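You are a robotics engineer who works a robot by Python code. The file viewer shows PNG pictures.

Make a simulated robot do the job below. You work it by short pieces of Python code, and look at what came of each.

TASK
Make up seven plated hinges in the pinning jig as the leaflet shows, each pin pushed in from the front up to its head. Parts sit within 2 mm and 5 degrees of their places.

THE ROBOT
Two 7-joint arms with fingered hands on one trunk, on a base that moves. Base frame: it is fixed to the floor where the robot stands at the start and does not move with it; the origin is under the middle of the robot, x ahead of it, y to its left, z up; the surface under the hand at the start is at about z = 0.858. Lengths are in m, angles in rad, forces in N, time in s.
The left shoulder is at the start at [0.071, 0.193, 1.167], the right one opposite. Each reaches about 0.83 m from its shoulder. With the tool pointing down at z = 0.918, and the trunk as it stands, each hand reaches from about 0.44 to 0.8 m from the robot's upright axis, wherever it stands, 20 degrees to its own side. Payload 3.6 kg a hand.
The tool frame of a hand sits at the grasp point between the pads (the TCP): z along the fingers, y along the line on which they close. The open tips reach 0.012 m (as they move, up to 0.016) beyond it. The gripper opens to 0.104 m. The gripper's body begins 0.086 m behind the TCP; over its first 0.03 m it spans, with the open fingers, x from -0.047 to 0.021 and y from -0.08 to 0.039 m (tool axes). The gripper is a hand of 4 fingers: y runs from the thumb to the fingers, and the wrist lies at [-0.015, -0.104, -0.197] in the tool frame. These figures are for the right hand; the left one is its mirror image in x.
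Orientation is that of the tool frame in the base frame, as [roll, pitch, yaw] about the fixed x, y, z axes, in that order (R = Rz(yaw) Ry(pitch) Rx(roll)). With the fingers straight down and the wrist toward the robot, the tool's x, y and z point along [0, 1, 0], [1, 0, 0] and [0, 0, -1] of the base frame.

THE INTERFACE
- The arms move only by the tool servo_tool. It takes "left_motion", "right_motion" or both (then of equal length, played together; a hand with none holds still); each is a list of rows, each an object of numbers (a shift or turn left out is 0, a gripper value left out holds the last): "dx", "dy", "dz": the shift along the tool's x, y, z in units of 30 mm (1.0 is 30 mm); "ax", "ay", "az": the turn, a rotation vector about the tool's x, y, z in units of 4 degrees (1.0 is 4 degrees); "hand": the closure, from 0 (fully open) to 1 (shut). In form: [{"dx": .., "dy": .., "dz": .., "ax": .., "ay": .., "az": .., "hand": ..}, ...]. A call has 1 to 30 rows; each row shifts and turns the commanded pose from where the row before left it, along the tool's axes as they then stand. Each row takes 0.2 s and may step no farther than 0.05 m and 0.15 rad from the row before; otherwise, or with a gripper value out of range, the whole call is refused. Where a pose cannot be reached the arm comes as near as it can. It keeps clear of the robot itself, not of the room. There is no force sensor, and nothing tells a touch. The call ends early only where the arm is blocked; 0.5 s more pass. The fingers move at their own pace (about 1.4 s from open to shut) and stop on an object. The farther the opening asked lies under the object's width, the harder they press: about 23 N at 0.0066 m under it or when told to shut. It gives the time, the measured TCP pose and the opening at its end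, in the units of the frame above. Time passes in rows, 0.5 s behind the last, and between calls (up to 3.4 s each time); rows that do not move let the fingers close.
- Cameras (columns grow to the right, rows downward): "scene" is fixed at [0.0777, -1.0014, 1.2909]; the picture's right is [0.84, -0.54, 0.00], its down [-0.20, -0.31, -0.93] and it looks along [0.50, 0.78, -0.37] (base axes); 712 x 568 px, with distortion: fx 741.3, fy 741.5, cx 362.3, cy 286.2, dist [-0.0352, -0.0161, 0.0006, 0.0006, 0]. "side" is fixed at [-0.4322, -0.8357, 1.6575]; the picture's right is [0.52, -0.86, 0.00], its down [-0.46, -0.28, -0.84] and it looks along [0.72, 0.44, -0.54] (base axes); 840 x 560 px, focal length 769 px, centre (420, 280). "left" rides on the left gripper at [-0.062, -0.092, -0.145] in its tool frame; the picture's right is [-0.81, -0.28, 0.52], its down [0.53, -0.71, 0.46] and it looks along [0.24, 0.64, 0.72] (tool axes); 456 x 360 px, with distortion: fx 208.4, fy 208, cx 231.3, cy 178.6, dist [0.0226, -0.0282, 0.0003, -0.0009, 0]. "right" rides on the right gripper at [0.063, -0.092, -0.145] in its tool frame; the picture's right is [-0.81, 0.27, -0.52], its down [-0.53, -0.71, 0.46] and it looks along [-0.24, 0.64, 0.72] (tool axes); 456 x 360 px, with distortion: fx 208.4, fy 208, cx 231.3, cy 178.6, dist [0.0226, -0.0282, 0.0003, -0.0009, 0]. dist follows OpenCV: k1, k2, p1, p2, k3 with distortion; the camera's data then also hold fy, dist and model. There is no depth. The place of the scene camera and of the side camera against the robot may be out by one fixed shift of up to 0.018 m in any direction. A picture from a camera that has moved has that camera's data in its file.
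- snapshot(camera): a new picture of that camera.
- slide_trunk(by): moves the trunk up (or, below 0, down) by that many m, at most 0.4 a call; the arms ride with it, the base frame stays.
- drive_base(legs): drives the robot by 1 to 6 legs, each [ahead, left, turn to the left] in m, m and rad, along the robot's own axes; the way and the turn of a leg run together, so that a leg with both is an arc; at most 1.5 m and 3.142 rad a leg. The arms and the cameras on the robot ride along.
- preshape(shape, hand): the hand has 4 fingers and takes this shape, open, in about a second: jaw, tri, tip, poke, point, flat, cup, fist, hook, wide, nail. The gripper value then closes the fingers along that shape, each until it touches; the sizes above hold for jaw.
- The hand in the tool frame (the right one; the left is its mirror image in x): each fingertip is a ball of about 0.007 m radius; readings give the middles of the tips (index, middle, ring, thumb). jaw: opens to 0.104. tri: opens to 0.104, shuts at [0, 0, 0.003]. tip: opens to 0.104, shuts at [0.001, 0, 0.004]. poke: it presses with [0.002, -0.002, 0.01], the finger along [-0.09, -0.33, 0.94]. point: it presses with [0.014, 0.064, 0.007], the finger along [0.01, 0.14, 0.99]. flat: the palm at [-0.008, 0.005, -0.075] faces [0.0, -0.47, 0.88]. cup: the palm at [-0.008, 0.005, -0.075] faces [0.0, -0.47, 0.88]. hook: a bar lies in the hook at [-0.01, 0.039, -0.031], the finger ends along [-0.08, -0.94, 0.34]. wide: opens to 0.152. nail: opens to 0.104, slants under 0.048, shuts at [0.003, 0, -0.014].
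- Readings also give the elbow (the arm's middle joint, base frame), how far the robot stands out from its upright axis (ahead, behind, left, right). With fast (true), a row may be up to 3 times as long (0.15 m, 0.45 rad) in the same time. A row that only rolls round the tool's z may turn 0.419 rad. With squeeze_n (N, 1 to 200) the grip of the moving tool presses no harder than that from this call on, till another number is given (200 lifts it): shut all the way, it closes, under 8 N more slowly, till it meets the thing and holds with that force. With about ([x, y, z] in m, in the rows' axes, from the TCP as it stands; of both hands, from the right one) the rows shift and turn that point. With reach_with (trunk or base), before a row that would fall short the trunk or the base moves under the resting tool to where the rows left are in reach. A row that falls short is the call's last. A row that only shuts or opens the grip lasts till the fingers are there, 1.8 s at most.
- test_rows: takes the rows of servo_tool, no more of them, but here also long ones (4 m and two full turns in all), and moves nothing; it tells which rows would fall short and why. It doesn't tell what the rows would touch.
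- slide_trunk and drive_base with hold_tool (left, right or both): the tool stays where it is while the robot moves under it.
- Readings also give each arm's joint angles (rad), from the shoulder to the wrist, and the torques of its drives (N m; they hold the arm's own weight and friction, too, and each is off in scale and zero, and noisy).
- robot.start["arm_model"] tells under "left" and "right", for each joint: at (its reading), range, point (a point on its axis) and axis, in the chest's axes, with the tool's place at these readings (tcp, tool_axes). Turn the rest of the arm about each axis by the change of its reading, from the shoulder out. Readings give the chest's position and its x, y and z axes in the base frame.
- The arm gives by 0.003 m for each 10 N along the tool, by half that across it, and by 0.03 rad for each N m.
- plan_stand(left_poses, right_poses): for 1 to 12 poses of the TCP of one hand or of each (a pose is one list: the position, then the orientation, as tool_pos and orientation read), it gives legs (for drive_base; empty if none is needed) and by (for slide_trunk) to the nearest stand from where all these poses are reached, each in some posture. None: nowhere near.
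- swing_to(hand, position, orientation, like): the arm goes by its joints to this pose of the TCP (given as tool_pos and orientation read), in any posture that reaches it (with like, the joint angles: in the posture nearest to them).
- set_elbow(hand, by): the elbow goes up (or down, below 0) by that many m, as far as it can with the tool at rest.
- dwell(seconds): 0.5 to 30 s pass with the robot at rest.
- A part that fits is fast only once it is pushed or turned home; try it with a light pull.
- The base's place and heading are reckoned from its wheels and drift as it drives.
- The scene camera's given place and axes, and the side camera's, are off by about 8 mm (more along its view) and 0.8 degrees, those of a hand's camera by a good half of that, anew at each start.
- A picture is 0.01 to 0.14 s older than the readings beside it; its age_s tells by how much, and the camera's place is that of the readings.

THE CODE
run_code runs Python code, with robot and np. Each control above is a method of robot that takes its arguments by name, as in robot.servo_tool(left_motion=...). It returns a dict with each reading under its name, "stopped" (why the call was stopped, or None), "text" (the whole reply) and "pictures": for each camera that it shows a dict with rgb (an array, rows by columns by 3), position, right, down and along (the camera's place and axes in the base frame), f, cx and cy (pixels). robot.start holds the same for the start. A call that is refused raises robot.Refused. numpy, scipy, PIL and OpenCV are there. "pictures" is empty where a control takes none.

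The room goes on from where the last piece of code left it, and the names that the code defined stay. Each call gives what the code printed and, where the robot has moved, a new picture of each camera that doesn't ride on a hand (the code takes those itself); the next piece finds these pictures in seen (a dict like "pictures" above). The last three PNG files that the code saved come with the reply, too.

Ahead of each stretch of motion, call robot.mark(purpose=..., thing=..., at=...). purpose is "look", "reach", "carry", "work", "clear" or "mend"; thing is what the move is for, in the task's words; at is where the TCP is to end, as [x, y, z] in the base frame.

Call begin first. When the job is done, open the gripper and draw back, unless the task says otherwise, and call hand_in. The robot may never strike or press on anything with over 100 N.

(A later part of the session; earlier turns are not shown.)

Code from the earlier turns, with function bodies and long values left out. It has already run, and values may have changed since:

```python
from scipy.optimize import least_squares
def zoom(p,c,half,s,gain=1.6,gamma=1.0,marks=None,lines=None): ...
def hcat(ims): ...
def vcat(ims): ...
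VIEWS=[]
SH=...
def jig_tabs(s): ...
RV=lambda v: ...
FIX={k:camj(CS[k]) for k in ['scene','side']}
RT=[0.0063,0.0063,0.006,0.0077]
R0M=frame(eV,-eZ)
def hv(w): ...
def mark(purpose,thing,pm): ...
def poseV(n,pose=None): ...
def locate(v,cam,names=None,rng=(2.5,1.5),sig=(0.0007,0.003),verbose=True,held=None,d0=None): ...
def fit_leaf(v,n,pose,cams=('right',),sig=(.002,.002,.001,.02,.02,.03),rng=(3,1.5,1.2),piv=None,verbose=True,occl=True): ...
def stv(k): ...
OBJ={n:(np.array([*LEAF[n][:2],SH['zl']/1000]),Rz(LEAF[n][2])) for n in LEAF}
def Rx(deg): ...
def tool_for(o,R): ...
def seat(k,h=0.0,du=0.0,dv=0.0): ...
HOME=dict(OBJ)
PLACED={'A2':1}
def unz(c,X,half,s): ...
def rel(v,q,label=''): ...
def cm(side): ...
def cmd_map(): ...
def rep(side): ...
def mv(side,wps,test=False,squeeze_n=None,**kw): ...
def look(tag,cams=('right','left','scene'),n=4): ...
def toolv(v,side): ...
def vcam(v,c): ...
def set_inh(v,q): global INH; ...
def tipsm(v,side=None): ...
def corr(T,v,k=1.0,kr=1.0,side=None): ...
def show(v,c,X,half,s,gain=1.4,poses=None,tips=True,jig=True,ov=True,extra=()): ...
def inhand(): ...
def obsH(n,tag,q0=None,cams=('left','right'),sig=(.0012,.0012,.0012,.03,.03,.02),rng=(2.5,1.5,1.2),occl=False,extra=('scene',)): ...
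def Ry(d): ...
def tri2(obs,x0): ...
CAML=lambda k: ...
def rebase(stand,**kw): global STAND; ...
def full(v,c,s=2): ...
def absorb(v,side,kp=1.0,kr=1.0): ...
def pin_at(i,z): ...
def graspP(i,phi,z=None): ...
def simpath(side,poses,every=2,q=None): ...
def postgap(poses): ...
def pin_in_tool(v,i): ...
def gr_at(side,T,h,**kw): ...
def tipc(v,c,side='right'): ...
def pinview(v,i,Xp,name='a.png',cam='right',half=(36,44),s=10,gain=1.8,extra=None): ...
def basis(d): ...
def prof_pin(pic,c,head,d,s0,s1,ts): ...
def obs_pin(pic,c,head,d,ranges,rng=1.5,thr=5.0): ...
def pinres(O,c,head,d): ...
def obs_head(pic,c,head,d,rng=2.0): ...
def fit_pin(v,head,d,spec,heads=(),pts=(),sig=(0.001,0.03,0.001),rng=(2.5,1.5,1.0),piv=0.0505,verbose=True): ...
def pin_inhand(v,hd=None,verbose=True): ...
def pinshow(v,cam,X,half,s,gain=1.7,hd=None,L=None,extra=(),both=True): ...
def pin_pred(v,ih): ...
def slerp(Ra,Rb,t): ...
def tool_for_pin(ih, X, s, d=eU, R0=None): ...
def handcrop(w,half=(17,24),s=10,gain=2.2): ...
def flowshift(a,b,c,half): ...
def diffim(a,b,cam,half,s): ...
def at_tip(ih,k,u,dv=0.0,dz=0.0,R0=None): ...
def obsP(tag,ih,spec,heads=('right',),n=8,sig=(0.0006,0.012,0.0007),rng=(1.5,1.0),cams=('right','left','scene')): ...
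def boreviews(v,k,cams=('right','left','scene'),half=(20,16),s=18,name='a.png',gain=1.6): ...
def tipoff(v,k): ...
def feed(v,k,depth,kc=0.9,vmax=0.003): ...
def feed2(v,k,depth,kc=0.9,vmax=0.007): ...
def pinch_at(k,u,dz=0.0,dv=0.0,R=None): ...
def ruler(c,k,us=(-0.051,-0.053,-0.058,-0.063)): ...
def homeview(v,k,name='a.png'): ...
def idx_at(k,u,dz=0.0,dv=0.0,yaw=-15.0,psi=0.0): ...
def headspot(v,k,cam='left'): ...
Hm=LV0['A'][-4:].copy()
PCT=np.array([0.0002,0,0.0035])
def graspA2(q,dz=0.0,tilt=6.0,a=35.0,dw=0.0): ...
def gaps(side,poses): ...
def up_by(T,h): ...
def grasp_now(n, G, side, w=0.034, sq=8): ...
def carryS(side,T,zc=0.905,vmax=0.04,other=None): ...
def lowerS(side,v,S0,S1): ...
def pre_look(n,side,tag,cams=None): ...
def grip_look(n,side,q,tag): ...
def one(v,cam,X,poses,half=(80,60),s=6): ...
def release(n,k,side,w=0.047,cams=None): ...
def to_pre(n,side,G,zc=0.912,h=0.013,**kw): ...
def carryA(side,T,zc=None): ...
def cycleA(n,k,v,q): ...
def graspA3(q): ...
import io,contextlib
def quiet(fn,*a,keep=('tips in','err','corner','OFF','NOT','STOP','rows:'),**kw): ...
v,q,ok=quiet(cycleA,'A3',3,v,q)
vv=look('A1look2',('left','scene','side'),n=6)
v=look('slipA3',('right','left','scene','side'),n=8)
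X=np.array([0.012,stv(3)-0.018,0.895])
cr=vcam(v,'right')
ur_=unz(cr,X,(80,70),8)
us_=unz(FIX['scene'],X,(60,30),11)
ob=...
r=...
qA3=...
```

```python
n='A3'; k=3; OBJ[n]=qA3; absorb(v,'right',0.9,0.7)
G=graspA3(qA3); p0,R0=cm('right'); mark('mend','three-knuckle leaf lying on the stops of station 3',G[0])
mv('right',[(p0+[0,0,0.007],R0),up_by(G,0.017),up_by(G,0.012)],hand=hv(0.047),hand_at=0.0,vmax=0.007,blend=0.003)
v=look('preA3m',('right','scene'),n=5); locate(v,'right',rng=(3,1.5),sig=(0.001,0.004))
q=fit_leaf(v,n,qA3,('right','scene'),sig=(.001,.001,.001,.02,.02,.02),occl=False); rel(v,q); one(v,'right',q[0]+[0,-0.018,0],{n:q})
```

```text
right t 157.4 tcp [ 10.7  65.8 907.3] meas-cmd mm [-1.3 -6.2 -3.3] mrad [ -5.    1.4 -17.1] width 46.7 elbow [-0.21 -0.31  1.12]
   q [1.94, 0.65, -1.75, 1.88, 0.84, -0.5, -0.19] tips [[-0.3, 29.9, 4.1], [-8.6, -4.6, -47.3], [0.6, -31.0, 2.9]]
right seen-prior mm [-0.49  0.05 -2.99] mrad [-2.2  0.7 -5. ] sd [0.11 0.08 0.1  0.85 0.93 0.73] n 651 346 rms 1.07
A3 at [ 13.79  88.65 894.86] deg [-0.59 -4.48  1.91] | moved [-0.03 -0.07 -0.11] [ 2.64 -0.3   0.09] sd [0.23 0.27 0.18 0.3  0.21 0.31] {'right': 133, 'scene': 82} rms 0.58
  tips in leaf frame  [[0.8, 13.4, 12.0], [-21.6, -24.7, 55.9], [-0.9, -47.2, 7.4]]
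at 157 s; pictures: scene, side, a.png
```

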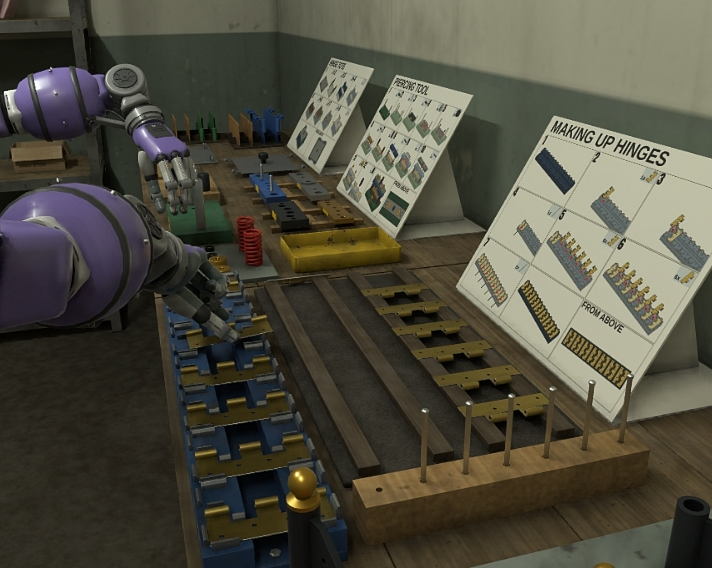

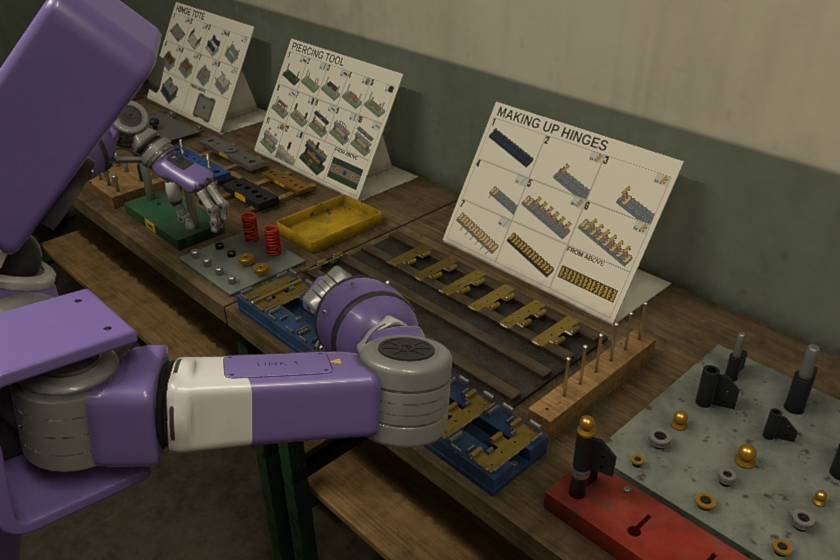

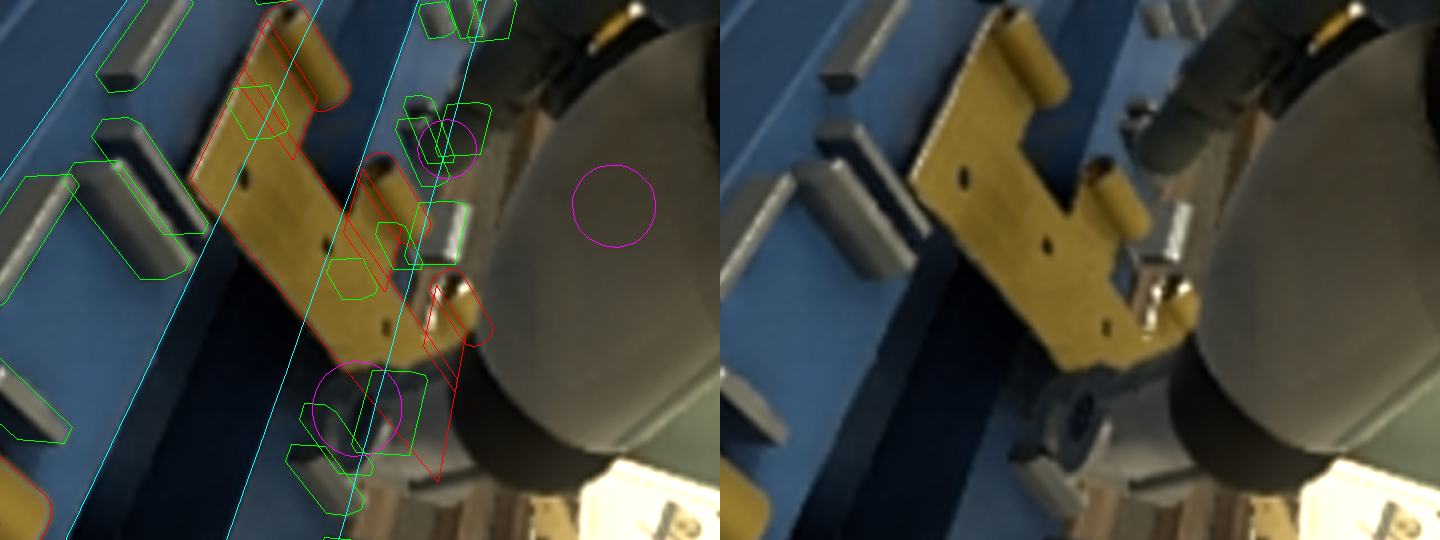

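```python
import inspect
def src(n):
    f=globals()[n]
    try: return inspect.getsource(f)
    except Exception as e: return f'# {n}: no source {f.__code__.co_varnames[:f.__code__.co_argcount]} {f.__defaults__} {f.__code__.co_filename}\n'
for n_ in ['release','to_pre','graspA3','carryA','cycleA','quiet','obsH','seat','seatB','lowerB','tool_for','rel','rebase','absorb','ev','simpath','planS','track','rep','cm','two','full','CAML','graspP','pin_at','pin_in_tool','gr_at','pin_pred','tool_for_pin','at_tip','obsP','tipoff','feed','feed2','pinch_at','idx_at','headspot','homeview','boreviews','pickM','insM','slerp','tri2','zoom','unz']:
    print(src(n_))
```

```text
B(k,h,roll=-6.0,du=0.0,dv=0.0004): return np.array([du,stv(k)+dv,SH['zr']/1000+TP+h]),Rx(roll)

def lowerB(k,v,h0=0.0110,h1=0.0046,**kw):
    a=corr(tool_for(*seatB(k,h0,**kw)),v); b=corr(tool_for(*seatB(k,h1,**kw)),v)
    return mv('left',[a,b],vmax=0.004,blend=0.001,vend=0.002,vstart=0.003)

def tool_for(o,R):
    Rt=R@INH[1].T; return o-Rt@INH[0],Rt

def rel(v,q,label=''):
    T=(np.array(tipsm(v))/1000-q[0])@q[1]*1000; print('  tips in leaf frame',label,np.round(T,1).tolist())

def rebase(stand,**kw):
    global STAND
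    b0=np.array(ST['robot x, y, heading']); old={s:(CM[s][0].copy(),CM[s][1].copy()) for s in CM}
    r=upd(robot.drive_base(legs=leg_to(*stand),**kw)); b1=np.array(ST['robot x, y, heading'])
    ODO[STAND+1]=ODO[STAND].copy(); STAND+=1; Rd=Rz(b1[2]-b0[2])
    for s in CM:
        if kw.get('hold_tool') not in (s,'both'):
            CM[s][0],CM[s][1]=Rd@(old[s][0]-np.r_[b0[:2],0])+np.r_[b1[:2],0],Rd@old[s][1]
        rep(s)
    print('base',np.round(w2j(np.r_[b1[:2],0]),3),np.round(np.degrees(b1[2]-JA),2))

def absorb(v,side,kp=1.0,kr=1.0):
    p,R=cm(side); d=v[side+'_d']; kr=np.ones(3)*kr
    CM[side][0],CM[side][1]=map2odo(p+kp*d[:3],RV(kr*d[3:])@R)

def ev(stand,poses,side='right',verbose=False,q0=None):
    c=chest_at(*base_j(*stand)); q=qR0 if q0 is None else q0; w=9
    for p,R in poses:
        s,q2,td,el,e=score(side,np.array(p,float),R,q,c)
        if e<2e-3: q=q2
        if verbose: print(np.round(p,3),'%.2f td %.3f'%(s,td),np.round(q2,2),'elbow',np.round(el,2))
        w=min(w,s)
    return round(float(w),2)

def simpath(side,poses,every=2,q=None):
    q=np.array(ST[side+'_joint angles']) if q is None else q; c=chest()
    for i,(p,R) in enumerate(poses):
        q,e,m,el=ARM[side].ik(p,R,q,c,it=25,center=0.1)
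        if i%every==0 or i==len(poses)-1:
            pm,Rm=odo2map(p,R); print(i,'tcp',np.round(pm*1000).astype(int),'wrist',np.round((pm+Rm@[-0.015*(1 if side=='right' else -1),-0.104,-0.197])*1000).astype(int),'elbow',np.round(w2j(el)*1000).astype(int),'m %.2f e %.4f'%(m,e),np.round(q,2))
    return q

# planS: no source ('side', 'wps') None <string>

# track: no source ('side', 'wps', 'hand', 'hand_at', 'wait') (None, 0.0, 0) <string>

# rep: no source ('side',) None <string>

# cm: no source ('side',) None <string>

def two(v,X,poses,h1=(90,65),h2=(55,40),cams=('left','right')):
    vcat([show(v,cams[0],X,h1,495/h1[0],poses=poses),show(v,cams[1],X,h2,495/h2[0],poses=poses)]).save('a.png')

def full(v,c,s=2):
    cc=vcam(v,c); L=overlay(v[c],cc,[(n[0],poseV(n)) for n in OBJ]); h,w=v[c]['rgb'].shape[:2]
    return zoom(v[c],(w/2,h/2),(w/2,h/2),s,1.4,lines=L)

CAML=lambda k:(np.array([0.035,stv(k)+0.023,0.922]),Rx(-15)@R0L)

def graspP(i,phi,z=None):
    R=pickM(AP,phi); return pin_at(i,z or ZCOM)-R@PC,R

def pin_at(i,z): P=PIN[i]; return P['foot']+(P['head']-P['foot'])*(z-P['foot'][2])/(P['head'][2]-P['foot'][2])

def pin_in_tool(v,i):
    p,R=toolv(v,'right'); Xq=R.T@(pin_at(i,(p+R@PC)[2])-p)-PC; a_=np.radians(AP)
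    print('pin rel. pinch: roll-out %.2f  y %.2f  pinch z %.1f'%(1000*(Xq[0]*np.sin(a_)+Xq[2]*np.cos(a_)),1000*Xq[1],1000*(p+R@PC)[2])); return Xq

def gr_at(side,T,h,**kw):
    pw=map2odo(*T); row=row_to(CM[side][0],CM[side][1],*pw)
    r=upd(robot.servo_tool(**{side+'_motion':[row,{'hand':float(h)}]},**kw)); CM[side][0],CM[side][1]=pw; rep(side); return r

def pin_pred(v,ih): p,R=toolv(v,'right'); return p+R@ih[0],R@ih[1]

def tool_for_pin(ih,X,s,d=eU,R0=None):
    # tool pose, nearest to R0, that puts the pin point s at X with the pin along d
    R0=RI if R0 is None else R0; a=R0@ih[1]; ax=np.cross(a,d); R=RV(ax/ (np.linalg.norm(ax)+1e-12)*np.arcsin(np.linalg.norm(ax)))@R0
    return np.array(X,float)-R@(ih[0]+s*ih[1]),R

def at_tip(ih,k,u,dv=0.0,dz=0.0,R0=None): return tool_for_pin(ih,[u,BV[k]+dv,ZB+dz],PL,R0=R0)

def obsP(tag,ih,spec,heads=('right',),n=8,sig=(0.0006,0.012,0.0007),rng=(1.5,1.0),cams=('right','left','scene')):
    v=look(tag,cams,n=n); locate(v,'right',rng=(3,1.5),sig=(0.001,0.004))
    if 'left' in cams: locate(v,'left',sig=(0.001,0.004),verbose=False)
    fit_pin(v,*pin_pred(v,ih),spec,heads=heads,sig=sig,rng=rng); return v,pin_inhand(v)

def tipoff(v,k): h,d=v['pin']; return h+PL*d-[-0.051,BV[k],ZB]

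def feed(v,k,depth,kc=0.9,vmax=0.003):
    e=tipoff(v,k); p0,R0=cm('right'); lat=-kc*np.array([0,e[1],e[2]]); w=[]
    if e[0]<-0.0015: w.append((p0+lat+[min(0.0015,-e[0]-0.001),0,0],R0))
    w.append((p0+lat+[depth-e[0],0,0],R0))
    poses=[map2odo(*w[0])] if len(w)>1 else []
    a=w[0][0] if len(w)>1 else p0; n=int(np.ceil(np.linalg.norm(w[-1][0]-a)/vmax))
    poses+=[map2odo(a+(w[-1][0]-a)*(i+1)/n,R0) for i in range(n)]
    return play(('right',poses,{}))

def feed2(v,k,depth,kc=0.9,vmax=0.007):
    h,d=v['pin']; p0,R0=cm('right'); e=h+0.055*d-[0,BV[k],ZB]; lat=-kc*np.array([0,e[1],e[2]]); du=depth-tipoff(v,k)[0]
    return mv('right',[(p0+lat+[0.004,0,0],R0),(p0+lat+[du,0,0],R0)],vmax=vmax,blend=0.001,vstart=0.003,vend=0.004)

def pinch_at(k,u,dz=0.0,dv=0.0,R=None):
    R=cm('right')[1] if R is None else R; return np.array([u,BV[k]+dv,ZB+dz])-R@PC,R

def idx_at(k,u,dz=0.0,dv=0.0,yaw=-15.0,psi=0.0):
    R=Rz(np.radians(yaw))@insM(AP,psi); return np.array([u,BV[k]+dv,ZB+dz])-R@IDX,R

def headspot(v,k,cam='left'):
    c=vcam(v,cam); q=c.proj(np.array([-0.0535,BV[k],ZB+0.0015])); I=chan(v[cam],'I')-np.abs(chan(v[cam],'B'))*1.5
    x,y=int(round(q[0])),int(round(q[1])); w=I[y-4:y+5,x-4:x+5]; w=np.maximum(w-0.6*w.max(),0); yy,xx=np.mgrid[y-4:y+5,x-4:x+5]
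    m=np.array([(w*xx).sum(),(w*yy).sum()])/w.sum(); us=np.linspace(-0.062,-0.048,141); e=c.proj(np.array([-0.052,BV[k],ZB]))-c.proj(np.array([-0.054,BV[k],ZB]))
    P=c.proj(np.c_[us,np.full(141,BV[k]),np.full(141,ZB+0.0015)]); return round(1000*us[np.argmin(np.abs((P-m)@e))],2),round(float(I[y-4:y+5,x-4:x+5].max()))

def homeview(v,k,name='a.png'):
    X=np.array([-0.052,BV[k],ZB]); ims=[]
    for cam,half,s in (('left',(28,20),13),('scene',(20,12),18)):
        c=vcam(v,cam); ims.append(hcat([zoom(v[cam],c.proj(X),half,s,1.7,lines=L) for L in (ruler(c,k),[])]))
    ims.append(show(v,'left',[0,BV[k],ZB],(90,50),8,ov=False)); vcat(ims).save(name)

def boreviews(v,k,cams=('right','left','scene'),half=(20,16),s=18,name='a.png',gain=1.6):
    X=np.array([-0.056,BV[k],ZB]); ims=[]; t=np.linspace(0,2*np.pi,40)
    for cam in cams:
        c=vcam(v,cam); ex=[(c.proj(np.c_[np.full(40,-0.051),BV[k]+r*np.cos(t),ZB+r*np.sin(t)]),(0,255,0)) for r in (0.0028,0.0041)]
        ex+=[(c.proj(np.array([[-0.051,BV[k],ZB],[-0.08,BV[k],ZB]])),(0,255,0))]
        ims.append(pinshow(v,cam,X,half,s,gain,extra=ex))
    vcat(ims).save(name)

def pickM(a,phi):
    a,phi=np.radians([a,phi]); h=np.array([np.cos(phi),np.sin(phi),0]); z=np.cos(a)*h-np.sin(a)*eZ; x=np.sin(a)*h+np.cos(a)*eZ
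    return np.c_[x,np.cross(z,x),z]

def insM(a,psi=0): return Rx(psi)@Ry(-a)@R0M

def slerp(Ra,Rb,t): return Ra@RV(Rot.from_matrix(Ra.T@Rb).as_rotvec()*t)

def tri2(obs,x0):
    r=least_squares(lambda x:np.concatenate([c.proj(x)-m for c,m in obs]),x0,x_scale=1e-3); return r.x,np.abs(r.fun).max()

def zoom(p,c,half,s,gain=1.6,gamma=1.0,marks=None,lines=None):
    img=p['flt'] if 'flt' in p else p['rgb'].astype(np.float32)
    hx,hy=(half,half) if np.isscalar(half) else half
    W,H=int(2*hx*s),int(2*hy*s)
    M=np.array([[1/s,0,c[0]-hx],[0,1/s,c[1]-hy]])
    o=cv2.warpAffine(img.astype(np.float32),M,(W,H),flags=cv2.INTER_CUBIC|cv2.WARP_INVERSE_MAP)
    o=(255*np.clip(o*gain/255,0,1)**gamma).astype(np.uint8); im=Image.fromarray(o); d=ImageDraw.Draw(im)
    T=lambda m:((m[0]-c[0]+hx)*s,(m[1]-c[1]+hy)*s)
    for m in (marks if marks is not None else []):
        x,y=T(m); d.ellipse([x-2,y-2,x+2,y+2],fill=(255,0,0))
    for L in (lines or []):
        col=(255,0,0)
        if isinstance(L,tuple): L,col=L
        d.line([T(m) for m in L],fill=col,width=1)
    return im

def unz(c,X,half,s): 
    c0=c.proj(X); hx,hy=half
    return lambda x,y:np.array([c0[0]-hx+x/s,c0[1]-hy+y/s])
at 157 s; pictures: none, as the robot has not moved
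```

```python
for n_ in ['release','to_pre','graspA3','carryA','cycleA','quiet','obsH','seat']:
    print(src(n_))
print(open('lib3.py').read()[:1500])
print(n,k,v['tag'],q, cm('right'))
one(v,'right',q[0]+q[1]@[0,-0.016,0],{n:q})
```

```text
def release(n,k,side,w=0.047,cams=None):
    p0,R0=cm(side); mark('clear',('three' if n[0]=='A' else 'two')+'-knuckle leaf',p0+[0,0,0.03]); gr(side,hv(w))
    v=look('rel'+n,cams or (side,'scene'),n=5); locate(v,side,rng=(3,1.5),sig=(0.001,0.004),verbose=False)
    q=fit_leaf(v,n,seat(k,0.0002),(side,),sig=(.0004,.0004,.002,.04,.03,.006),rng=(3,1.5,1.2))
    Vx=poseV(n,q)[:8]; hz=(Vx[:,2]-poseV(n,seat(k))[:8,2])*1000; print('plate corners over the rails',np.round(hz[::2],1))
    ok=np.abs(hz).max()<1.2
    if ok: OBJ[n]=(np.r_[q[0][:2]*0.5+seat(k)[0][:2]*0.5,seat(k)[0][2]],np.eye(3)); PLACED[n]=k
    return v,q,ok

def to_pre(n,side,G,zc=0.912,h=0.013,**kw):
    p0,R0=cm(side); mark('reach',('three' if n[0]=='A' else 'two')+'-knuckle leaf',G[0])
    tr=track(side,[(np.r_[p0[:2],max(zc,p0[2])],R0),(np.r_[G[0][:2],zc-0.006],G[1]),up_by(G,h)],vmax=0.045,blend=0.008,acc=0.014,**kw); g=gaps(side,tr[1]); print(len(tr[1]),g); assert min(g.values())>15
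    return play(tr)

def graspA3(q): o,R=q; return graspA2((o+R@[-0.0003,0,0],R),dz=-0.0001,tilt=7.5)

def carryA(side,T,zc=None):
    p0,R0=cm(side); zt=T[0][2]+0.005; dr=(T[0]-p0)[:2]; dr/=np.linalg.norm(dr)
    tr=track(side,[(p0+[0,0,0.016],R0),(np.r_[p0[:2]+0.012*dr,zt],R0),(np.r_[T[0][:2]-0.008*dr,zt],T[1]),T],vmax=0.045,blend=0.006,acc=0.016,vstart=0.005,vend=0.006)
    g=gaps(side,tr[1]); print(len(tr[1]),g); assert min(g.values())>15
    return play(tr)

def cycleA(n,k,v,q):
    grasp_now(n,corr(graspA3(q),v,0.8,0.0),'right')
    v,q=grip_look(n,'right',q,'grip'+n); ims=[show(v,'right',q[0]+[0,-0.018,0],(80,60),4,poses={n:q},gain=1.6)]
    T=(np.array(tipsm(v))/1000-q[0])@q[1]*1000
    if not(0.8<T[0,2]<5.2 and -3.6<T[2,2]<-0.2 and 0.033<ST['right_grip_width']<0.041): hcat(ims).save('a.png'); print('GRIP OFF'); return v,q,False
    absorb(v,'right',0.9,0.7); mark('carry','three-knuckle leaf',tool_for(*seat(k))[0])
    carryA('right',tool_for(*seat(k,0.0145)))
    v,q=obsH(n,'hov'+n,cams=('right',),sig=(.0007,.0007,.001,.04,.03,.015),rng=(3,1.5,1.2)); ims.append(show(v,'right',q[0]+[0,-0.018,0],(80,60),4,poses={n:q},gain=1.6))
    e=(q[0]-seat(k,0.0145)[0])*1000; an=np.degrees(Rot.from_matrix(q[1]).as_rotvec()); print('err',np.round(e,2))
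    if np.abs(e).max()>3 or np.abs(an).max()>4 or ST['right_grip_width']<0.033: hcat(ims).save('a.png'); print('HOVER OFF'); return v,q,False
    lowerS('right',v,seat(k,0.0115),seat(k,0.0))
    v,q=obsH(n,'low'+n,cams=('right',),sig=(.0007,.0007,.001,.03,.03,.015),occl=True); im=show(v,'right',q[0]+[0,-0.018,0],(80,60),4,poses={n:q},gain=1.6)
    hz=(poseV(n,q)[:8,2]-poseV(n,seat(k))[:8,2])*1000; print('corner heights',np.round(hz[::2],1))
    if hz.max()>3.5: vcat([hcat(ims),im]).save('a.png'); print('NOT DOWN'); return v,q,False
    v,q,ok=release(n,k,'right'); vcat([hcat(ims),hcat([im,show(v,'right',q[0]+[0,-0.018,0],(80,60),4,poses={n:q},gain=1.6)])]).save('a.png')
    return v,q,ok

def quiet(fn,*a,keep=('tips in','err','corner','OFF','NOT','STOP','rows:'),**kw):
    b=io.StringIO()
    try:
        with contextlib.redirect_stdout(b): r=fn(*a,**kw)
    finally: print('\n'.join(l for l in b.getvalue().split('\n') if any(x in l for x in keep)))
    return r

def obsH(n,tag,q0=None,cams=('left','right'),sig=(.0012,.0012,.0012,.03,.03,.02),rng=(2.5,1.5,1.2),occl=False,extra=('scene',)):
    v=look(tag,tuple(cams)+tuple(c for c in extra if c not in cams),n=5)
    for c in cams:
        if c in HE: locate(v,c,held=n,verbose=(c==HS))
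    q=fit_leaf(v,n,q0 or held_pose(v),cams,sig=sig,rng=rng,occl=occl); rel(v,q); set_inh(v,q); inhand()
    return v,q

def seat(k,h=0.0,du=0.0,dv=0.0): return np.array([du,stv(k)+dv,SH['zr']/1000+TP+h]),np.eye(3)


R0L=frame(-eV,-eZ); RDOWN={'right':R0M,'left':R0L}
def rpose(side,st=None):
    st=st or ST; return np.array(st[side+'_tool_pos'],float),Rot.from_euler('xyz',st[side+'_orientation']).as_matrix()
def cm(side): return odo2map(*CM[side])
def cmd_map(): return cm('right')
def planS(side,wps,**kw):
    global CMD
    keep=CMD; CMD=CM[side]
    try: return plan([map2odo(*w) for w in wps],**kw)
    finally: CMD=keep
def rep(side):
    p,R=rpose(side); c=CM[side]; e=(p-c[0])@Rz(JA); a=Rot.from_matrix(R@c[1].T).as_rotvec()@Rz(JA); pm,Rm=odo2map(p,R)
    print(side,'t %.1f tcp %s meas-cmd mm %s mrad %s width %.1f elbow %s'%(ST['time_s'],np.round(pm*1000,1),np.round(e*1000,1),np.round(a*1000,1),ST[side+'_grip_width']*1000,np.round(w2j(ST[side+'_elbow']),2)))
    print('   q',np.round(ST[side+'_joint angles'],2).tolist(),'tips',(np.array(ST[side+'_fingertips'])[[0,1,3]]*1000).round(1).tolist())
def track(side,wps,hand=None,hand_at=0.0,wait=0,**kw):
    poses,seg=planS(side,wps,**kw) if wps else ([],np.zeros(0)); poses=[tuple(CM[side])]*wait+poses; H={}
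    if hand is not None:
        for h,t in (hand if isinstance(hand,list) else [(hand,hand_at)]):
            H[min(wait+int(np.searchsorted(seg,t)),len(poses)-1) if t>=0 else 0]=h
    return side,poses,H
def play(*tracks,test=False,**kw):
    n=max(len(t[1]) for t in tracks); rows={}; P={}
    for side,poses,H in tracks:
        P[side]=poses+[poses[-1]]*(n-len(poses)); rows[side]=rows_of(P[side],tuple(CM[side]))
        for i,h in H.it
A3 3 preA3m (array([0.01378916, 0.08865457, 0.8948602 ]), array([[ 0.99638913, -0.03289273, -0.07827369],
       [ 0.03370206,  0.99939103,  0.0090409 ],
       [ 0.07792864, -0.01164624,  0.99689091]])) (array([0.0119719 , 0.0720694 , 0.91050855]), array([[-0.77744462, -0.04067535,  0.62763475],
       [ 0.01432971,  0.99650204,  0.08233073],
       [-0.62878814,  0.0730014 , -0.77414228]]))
at 157 s; pictures: a.png
```

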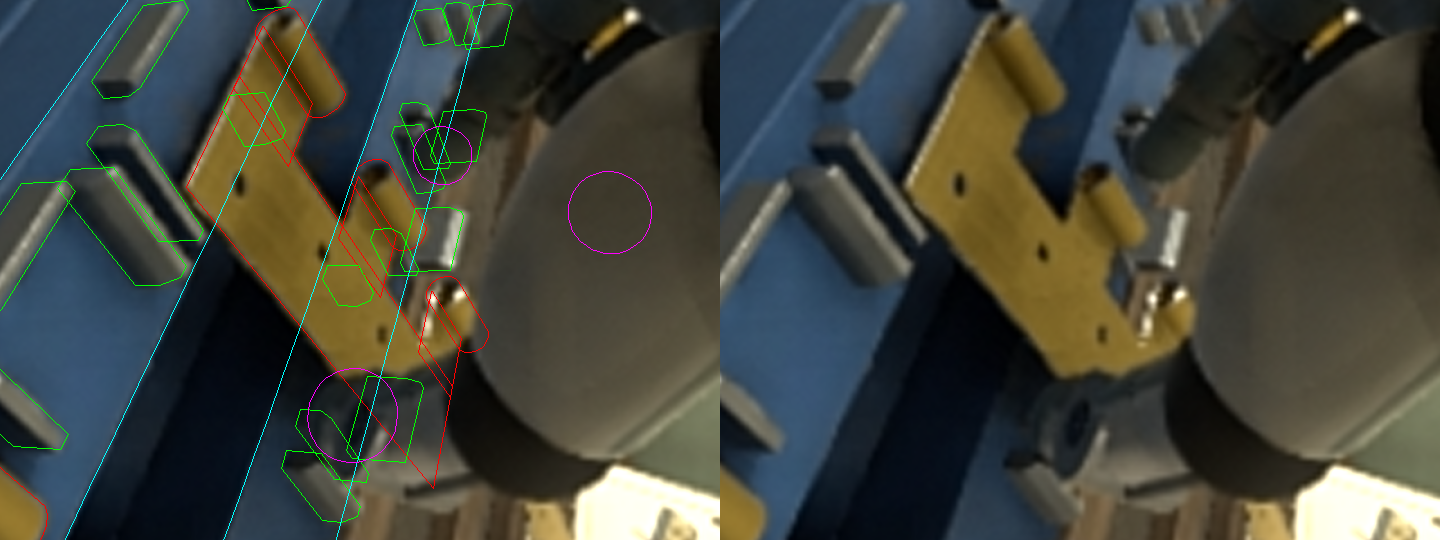

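```python
T=jig_tabs(SH); 
for t in T[np.abs(T.mean(1)[:,1]-stv(3))<0.05]:
    print(np.round(t.min(0)*1000-[0,stv(3)*1000,0],1),np.round(t.max(0)*1000-[0,stv(3)*1000,0],1))
print(SH); print(v['right_d']*1000); rel(v,q); print(tipsm(v)); G=graspA3(q); print(G[0]*1000); print(RT)
for vv in VIEWS[-12:]:
    if 'right_d' in vv: print(vv['tag'],np.round(vv['right_d']*1000,2))
```

```text
[-49.8  46.1 883.9] [-28.1  49.6 891.1]
[ 28.1  46.1 883.9] [ 49.8  49.6 891.1]
[-49.8 -41.1 883.9] [-28.1 -37.7 891.1]
[-55.  -33.8 883.9] [-51.6 -16.1 891.1]
[-49.8  37.7 883.9] [-28.1  41.1 891.1]
[-55.   16.1 883.9] [-51.6  33.8 891.1]
[-47.7   9.1 883.9] [-34.2  12.6 891.1]
[-29.3 -12.6 883.9] [-19.9  -9.1 891.1]
[ 28.1 -41.1 883.9] [ 49.8 -37.7 891.1]
[ 51.6 -33.8 883.9] [ 55.  -16.1 896.2]
[ 28.1  37.7 883.9] [ 49.8  41.1 891.1]
[ 51.6  16.1 883.9] [ 55.   33.8 896.2]
[ 34.2   9.1 883.9] [ 47.7  12.6 891.1]
[ 19.9 -12.6 883.9] [ 29.3  -9.1 891.1]
[-49.8 -49.6 883.9] [-28.1 -46.1 891.1]
[ 28.1 -49.6 883.9] [ 49.8 -46.1 891.1]
{'pitch': 87.23330282995941, 'zr': 883.8569804739797, 'gap': 18.06129025818401, 'hw': 57.93746104145, 'hl': 308.40639292481814, 'dep': 21.0, 'tt': 3.4664058798190185, 'th': 7.25164388047896, 'tb': 12.380048344046788, 'cw': 1.5, 'chh': 3.0, 'vo': 37.656761070324414, 'vi': 12.58315034593606, 'ue': 51.5825961123628, 'o0': 28.128165699839464, 'o1': 49.79884984100639, 'i0': 34.18668249216186, 'i1': 47.718958845147064, 'a0': 19.888939852921297, 'a1': 29.349491792763473, 'e0': 16.11735678052672, 'e1': 33.81762480740877, 'L': 51.11092399858125, 'wo': 37.09567457225124, 'wi': 12.820419638383385, 't': 0.10613105415583768, 'R': 4.134672444074677, 'zk': 2.8251187767699615, 'k1': 10.061356179150375, 'k2': 9.784414283178043, 'k3': 30.055168038356747, 'k4': 31.33916102956746, 'hu0':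 41.09041473639417, 'hu1': 14.060669088948378, 'hw0': 27.89777735253321, 'hw1': 22.017290657725095, 'zl': 869.1439277361764}
[-0.49318824  0.04905756 -2.98584507 -2.19808764  0.68560642 -5.00683041]
  tips in leaf frame  [[0.8, 13.4, 12.0], [-21.6, -24.7, 55.9], [-0.9, -47.2, 7.4]]
[[13.2, 102.2, 906.7], [-11.3, 63.7, 949.2], [13.9, 41.5, 902.7]]
[ 11.91926759  71.83640898 898.53354602]
[0.0063, 0.0063, 0.006, 0.0077]
relA5 [ 0.19  0.08 -0.56  7.01 -1.48 -0.22]
preA4 [0.4  0.79 0.3  4.27 0.46 6.62]
gripA4 [-0.19  0.72  0.56  1.18  0.67  4.69]
hovA4 [ 0.92 -1.02  0.6   7.36 -4.22 -2.84]
lowA4 [ 0.44 -0.66 -0.44  5.52  0.05  0.47]
relA4 [ 0.42 -0.55 -0.21  5.63 -0.6   0.33]
preA3 [-0.31  0.87  0.17  1.31 -0.84 -4.94]
gripA3 [-0.26 -0.19  0.54 -0.47 -2.41 -2.4 ]
hovA3 [ 0.76 -0.23  2.58  9.77  1.44  4.17]
slipA3 [ 0.73 -0.25  2.62 10.35  1.86  4.38]
preA3m [-0.49  0.05 -2.99 -2.2   0.69 -5.01]
at 157 s; pictures: none, as the robot has not moved
```

```python
mark('mend','three-knuckle leaf',graspA3(q)[0])
grasp_now(n,corr(graspA3(q),v,0.9,0.0),'right')
v=look('gripA3m',('right','scene'),n=5); locate(v,'right',names=[m for m in OBJ if m!=n],rng=(3,1.5),sig=(0.002,0.004))
q=fit_leaf(v,n,q,('right',),sig=(.0015,.0015,.001,.03,.02,.02)); rel(v,q); set_inh(v,q); inhand()
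X=q[0]+q[1]@[0,-0.016,0]
vcat([hcat([show(v,'right',X,(80,60),4.5,poses={n:q},gain=1.6),show(v,'right',X,(80,60),4.5,ov=False,gain=1.6)]),hcat([show(v,'scene',X,(60,45),6,poses={n:q},gain=1.6),show(v,'scene',X,(60,45),6,ov=False,gain=1.6)])]).save('a.png')
```

```text
right t 159.5 tcp [ 11.   66.  899.4] meas-cmd mm [-1.3 -5.8 -1.9] mrad [ -7.7   1.4 -17.4] width 38.8 elbow [-0.22 -0.31  1.11]
   q [1.89, 0.67, -1.73, 1.87, 0.79, -0.45, -0.18] tips [[0.5, 25.8, 2.5], [-9.0, -3.5, -53.4], [-0.3, -26.0, 2.5]]
right seen-prior mm [-0.42 -0.05 -2.53] mrad [-4.9  1.3 -5.9] sd [0.12 0.09 0.1  0.83 0.91 0.8 ] n 581 206 rms 0.93
A3 at [ 12.98  88.56 895.72] deg [ 0.84 -4.78  2.  ] | moved [-0.76 -0.09  0.36] [ 1.43 -0.27  0.14] sd [0.71 0.68 0.43 0.46 0.32 0.44] {'right': 117} rms 0.58
  tips in leaf frame  [[-0.2, 9.2, 3.6], [-24.4, -25.0, 51.8], [0.1, -42.4, -1.2]]
  in hand [ 1.8  16.32  4.81] [ 5.47 34.59 -2.12]
at 159 s; pictures: scene, side, a.png
```

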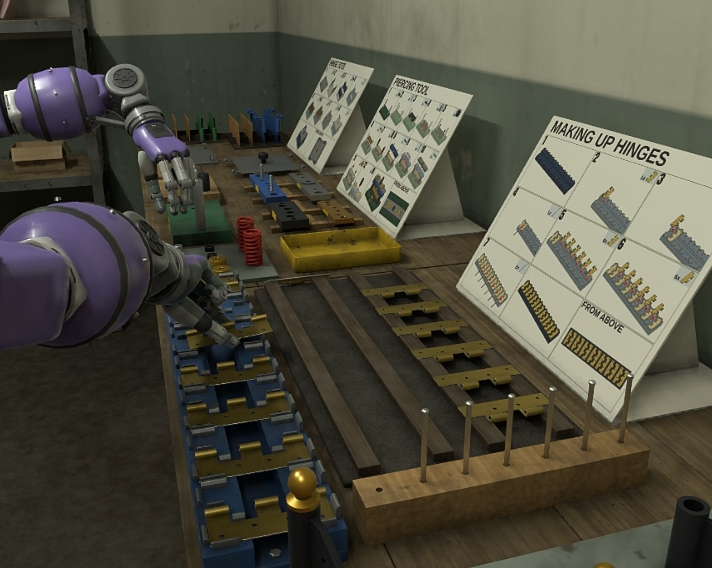

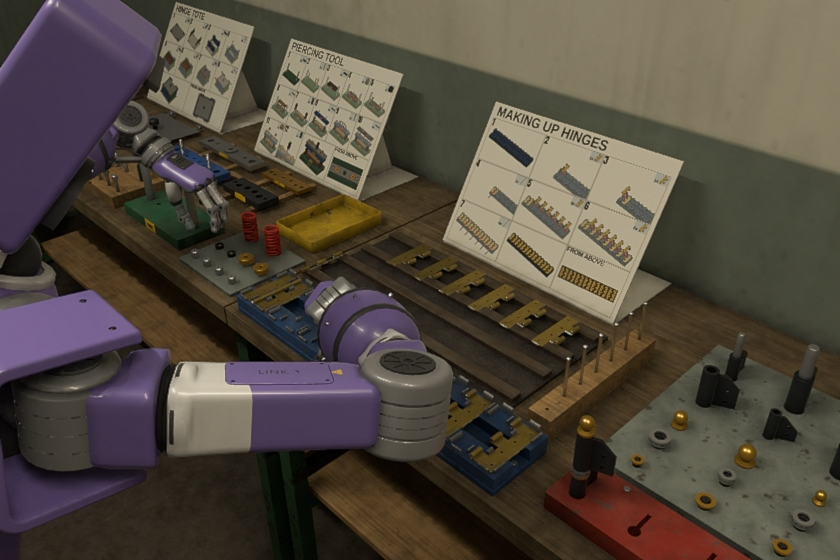

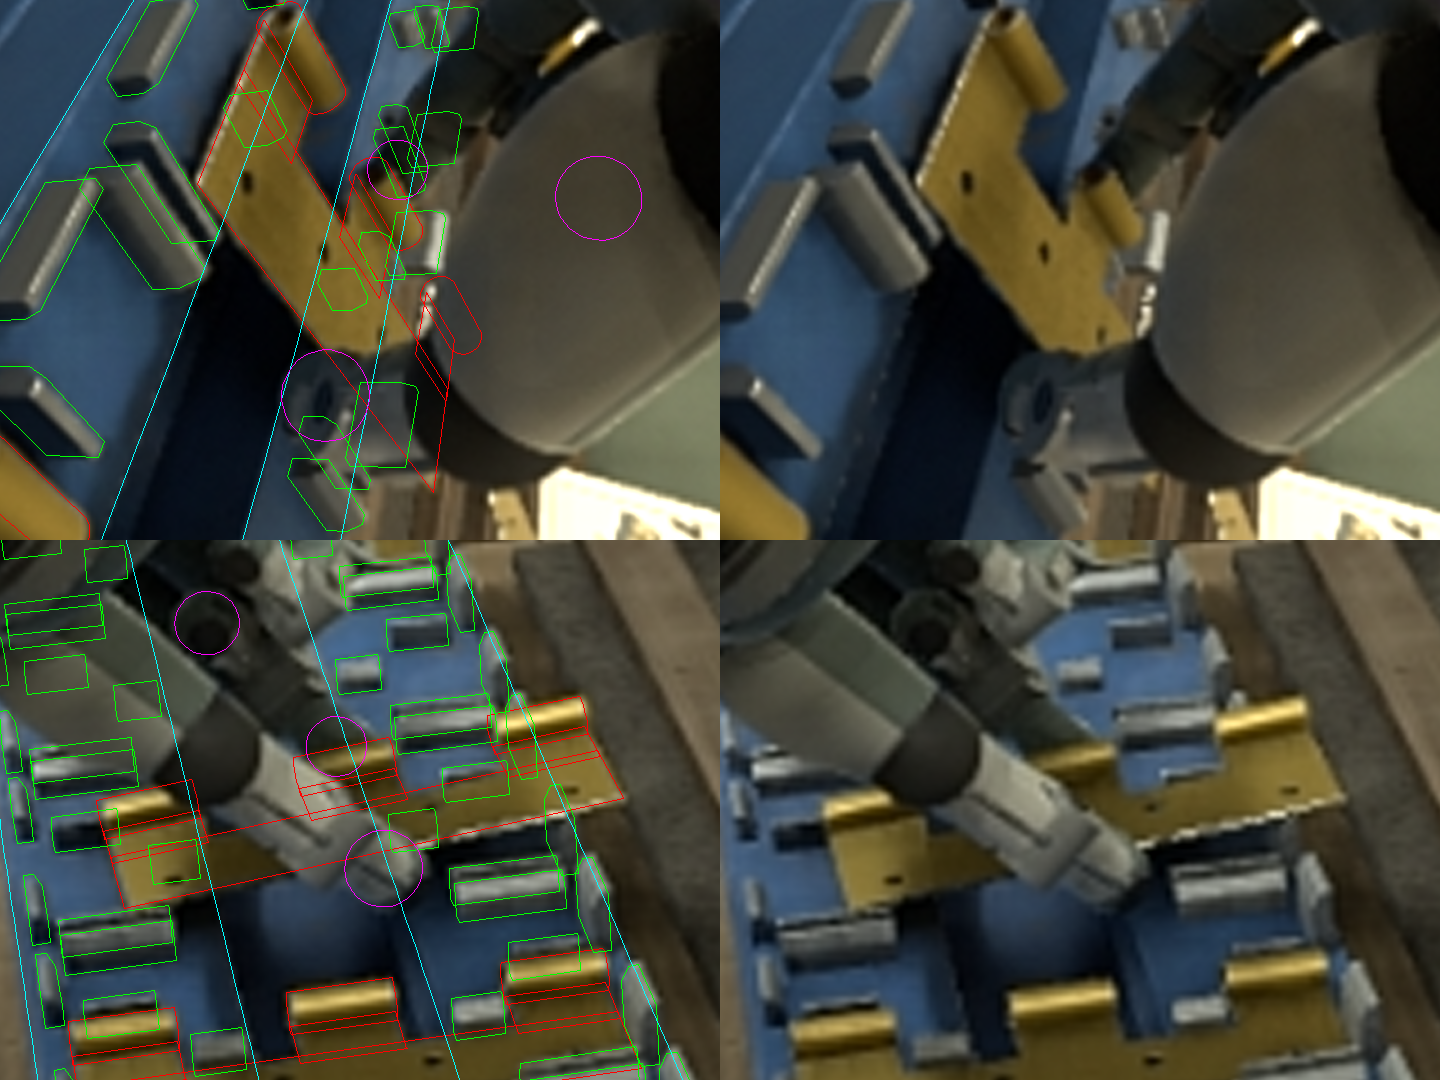

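```python
HOME[n]=OBJ.pop(n); absorb(v,'right',0.9,0.7)
mark('mend','three-knuckle leaf',tool_for(*seat(k))[0])
p0,R0=cm('right'); T=tool_for(*seat(k,0.0155))
mv('right',[(p0+[0,0,0.007],R0),(T[0]+[0.002,0,0.002],T[1]),T],vmax=0.008,blend=0.002,vstart=0.004,vend=0.003)
v,q=obsH(n,'hov'+n,cams=('right',),sig=(.0007,.0007,.001,.04,.03,.015),rng=(3,1.5,1.2))
print('err',np.round((q[0]-seat(k,0.0155)[0])*1000,2))
X=q[0]+q[1]@[0,-0.016,0]
def both(v,X,poses,cam='right',c2='scene'):
    vcat([hcat([show(v,cam,X,(80,60),4.5,poses=poses,gain=1.6),show(v,cam,X,(80,60),4.5,ov=False,gain=1.6)]),hcat([show(v,c2,X,(60,45),6,poses=poses,gain=1.6),show(v,c2,X,(60,45),6,ov=False,gain=1.6)])]).save('a.png')
both(v,X,{n:q})
```

```text
right t 160.4 tcp [ -0.7  63.7 904.8] meas-cmd mm [ 0.7 -6.8  0.8] mrad [ -3.1  -2.1 -13.4] width 38.6 elbow [-0.22 -0.32  1.13]
   q [1.93, 0.67, -1.73, 1.91, 0.88, -0.52, -0.15] tips [[0.5, 25.8, 2.5], [-9.0, -2.9, -58.1], [-0.3, -26.0, 2.5]]
right seen-prior mm [ 0.87 -0.58  0.07] mrad [ 2.2 -1.5 -2.2] sd [0.13 0.08 0.12 0.86 0.98 0.8 ] n 563 215 rms 0.83
A3 at [  0.98  86.5  900.81] deg [ 0.61  0.07 -0.48] | moved [-0.05 -0.16 -0.13] [ 0.49  0.16 -0.36] sd [0.47 0.44 0.34 0.42 0.3  0.4 ] {'right': 117} rms 0.59
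  tips in leaf frame  [[-0.4, 9.3, 3.5], [-27.0, -24.3, 55.8], [0.3, -42.3, -0.9]]
  in hand [ 1.7  16.16  4.8 ] [ 5.11 34.73 -1.62]
err [ 0.98 -0.74  0.15]
at 160 s; pictures: scene, side, a.png
```

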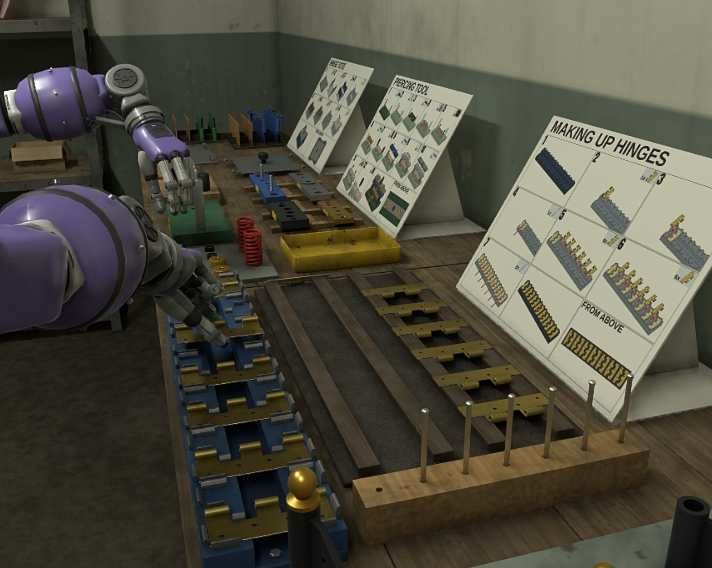

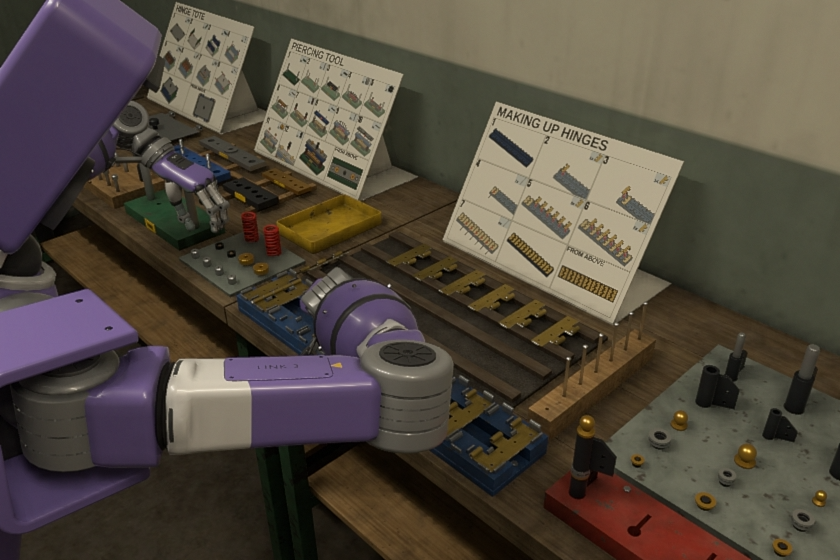

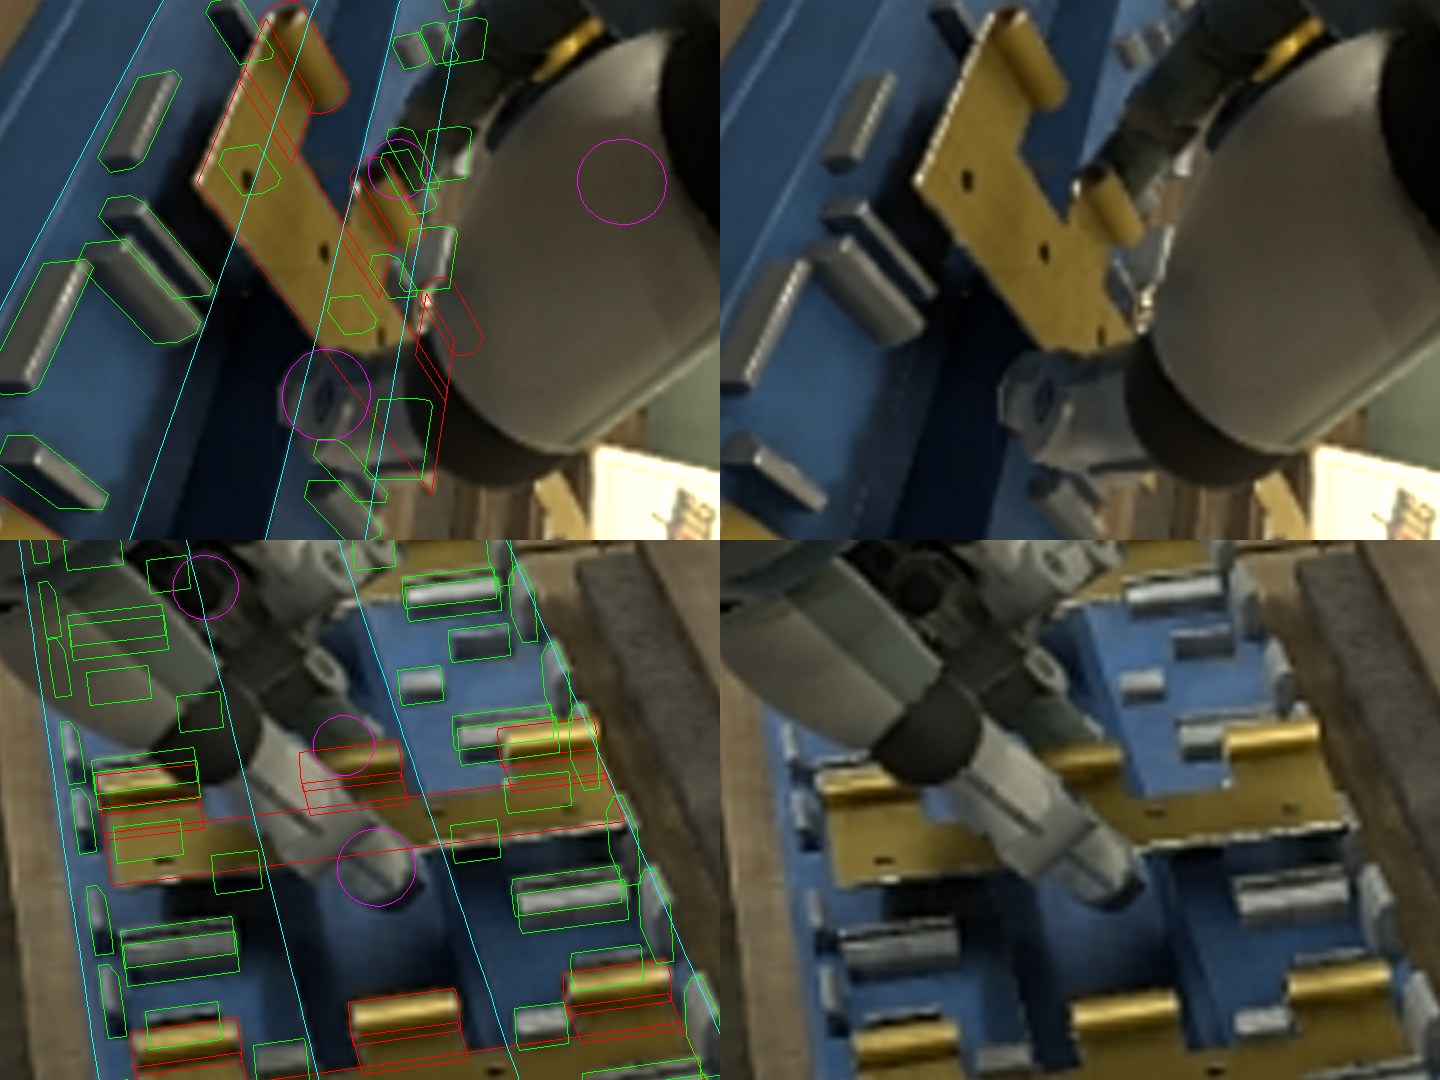

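```python
def finishA(n,k,v):
    mark('carry','three-knuckle leaf',tool_for(*seat(k))[0])
    lowerS('right',v,seat(k,0.0115),seat(k,0.0))
    v,q=obsH(n,'low'+n,cams=('right',),sig=(.0007,.0007,.001,.03,.03,.015),occl=True); im=show(v,'right',q[0]+[0,-0.018,0],(80,60),4,poses={n:q},gain=1.6)
    hz=(poseV(n,q)[:8,2]-poseV(n,seat(k))[:8,2])*1000; print('corner heights',np.round(hz[::2],1))
    if hz.max()>3.5: im.save('a.png'); print('NOT DOWN'); return v,q,False
    v,q,ok=release(n,k,'right'); hcat([im,show(v,'right',q[0]+[0,-0.018,0],(80,60),4,poses={n:q},gain=1.6)]).save('a.png')
    return v,q,ok
v,q,ok=finishA(n,k,v); print(ok,PLACED)
```

```text
right t 161.5 tcp [ -1.   63.7 888. ] meas-cmd mm [ 1.2 -7.5 -0.5] mrad [  2.    2.5 -14.8] width 38.6 elbow [-0.22 -0.31  1.12]
   q [1.9, 0.66, -1.74, 1.89, 0.86, -0.5, -0.16] tips [[0.5, 25.8, 2.5], [-9.0, -2.9, -58.1], [-0.3, -26.0, 2.5]]
right seen-prior mm [ 0.65 -1.38 -0.47] mrad [ 4.1  2.  -1.8] sd [0.16 0.1  0.12 0.89 0.99 1.05] n 431 186 rms 0.91
A3 at [  0.05  86.45 885.31] deg [-0.57 -0.13  0.05] | moved [0.3  0.01 0.91] [-0.68 -0.33  0.03] sd [0.5  0.45 0.36 0.55 0.44 0.5 ] {'right': 49} rms 0.49
  tips in leaf frame  [[-0.6, 9.3, 2.9], [-27.0, -25.0, 55.0], [0.0, -42.2, -2.0]]
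  in hand [ 1.09 16.24  4.42] [ 5.75 34.4  -1.86]
corner heights [0.2 0.4 0.4 0.6]
right t 162.8 tcp [ -3.   65.1 888.2] meas-cmd mm [-0.8 -6.2 -0.3] mrad [  1.2   3.6 -11.4] width 46.5 elbow [-0.21 -0.31  1.12]
   q [1.9, 0.66, -1.74, 1.89, 0.85, -0.5, -0.16] tips [[-0.3, 30.5, 3.2], [-8.3, -4.5, -49.7], [0.9, -31.1, 2.9]]
A3 at [  0.27  86.92 885.24] deg [-0.17 -0.34  0.06] | moved [ 0.29 -0.32 -0.06] [-0.17 -0.34  0.06] sd [0.32 0.28 0.25 0.5  0.37 0.28] {'right': 57} rms 0.69
plate corners over the rails [-0.2 -0.1  0.4  0.5]
True {'A2': 1, 'B1': 1, 'A7': 7, 'A6': 6, 'A5': 5, 'A4': 4, 'A3': 3}
at 163 s; pictures: scene, side, a.png
```

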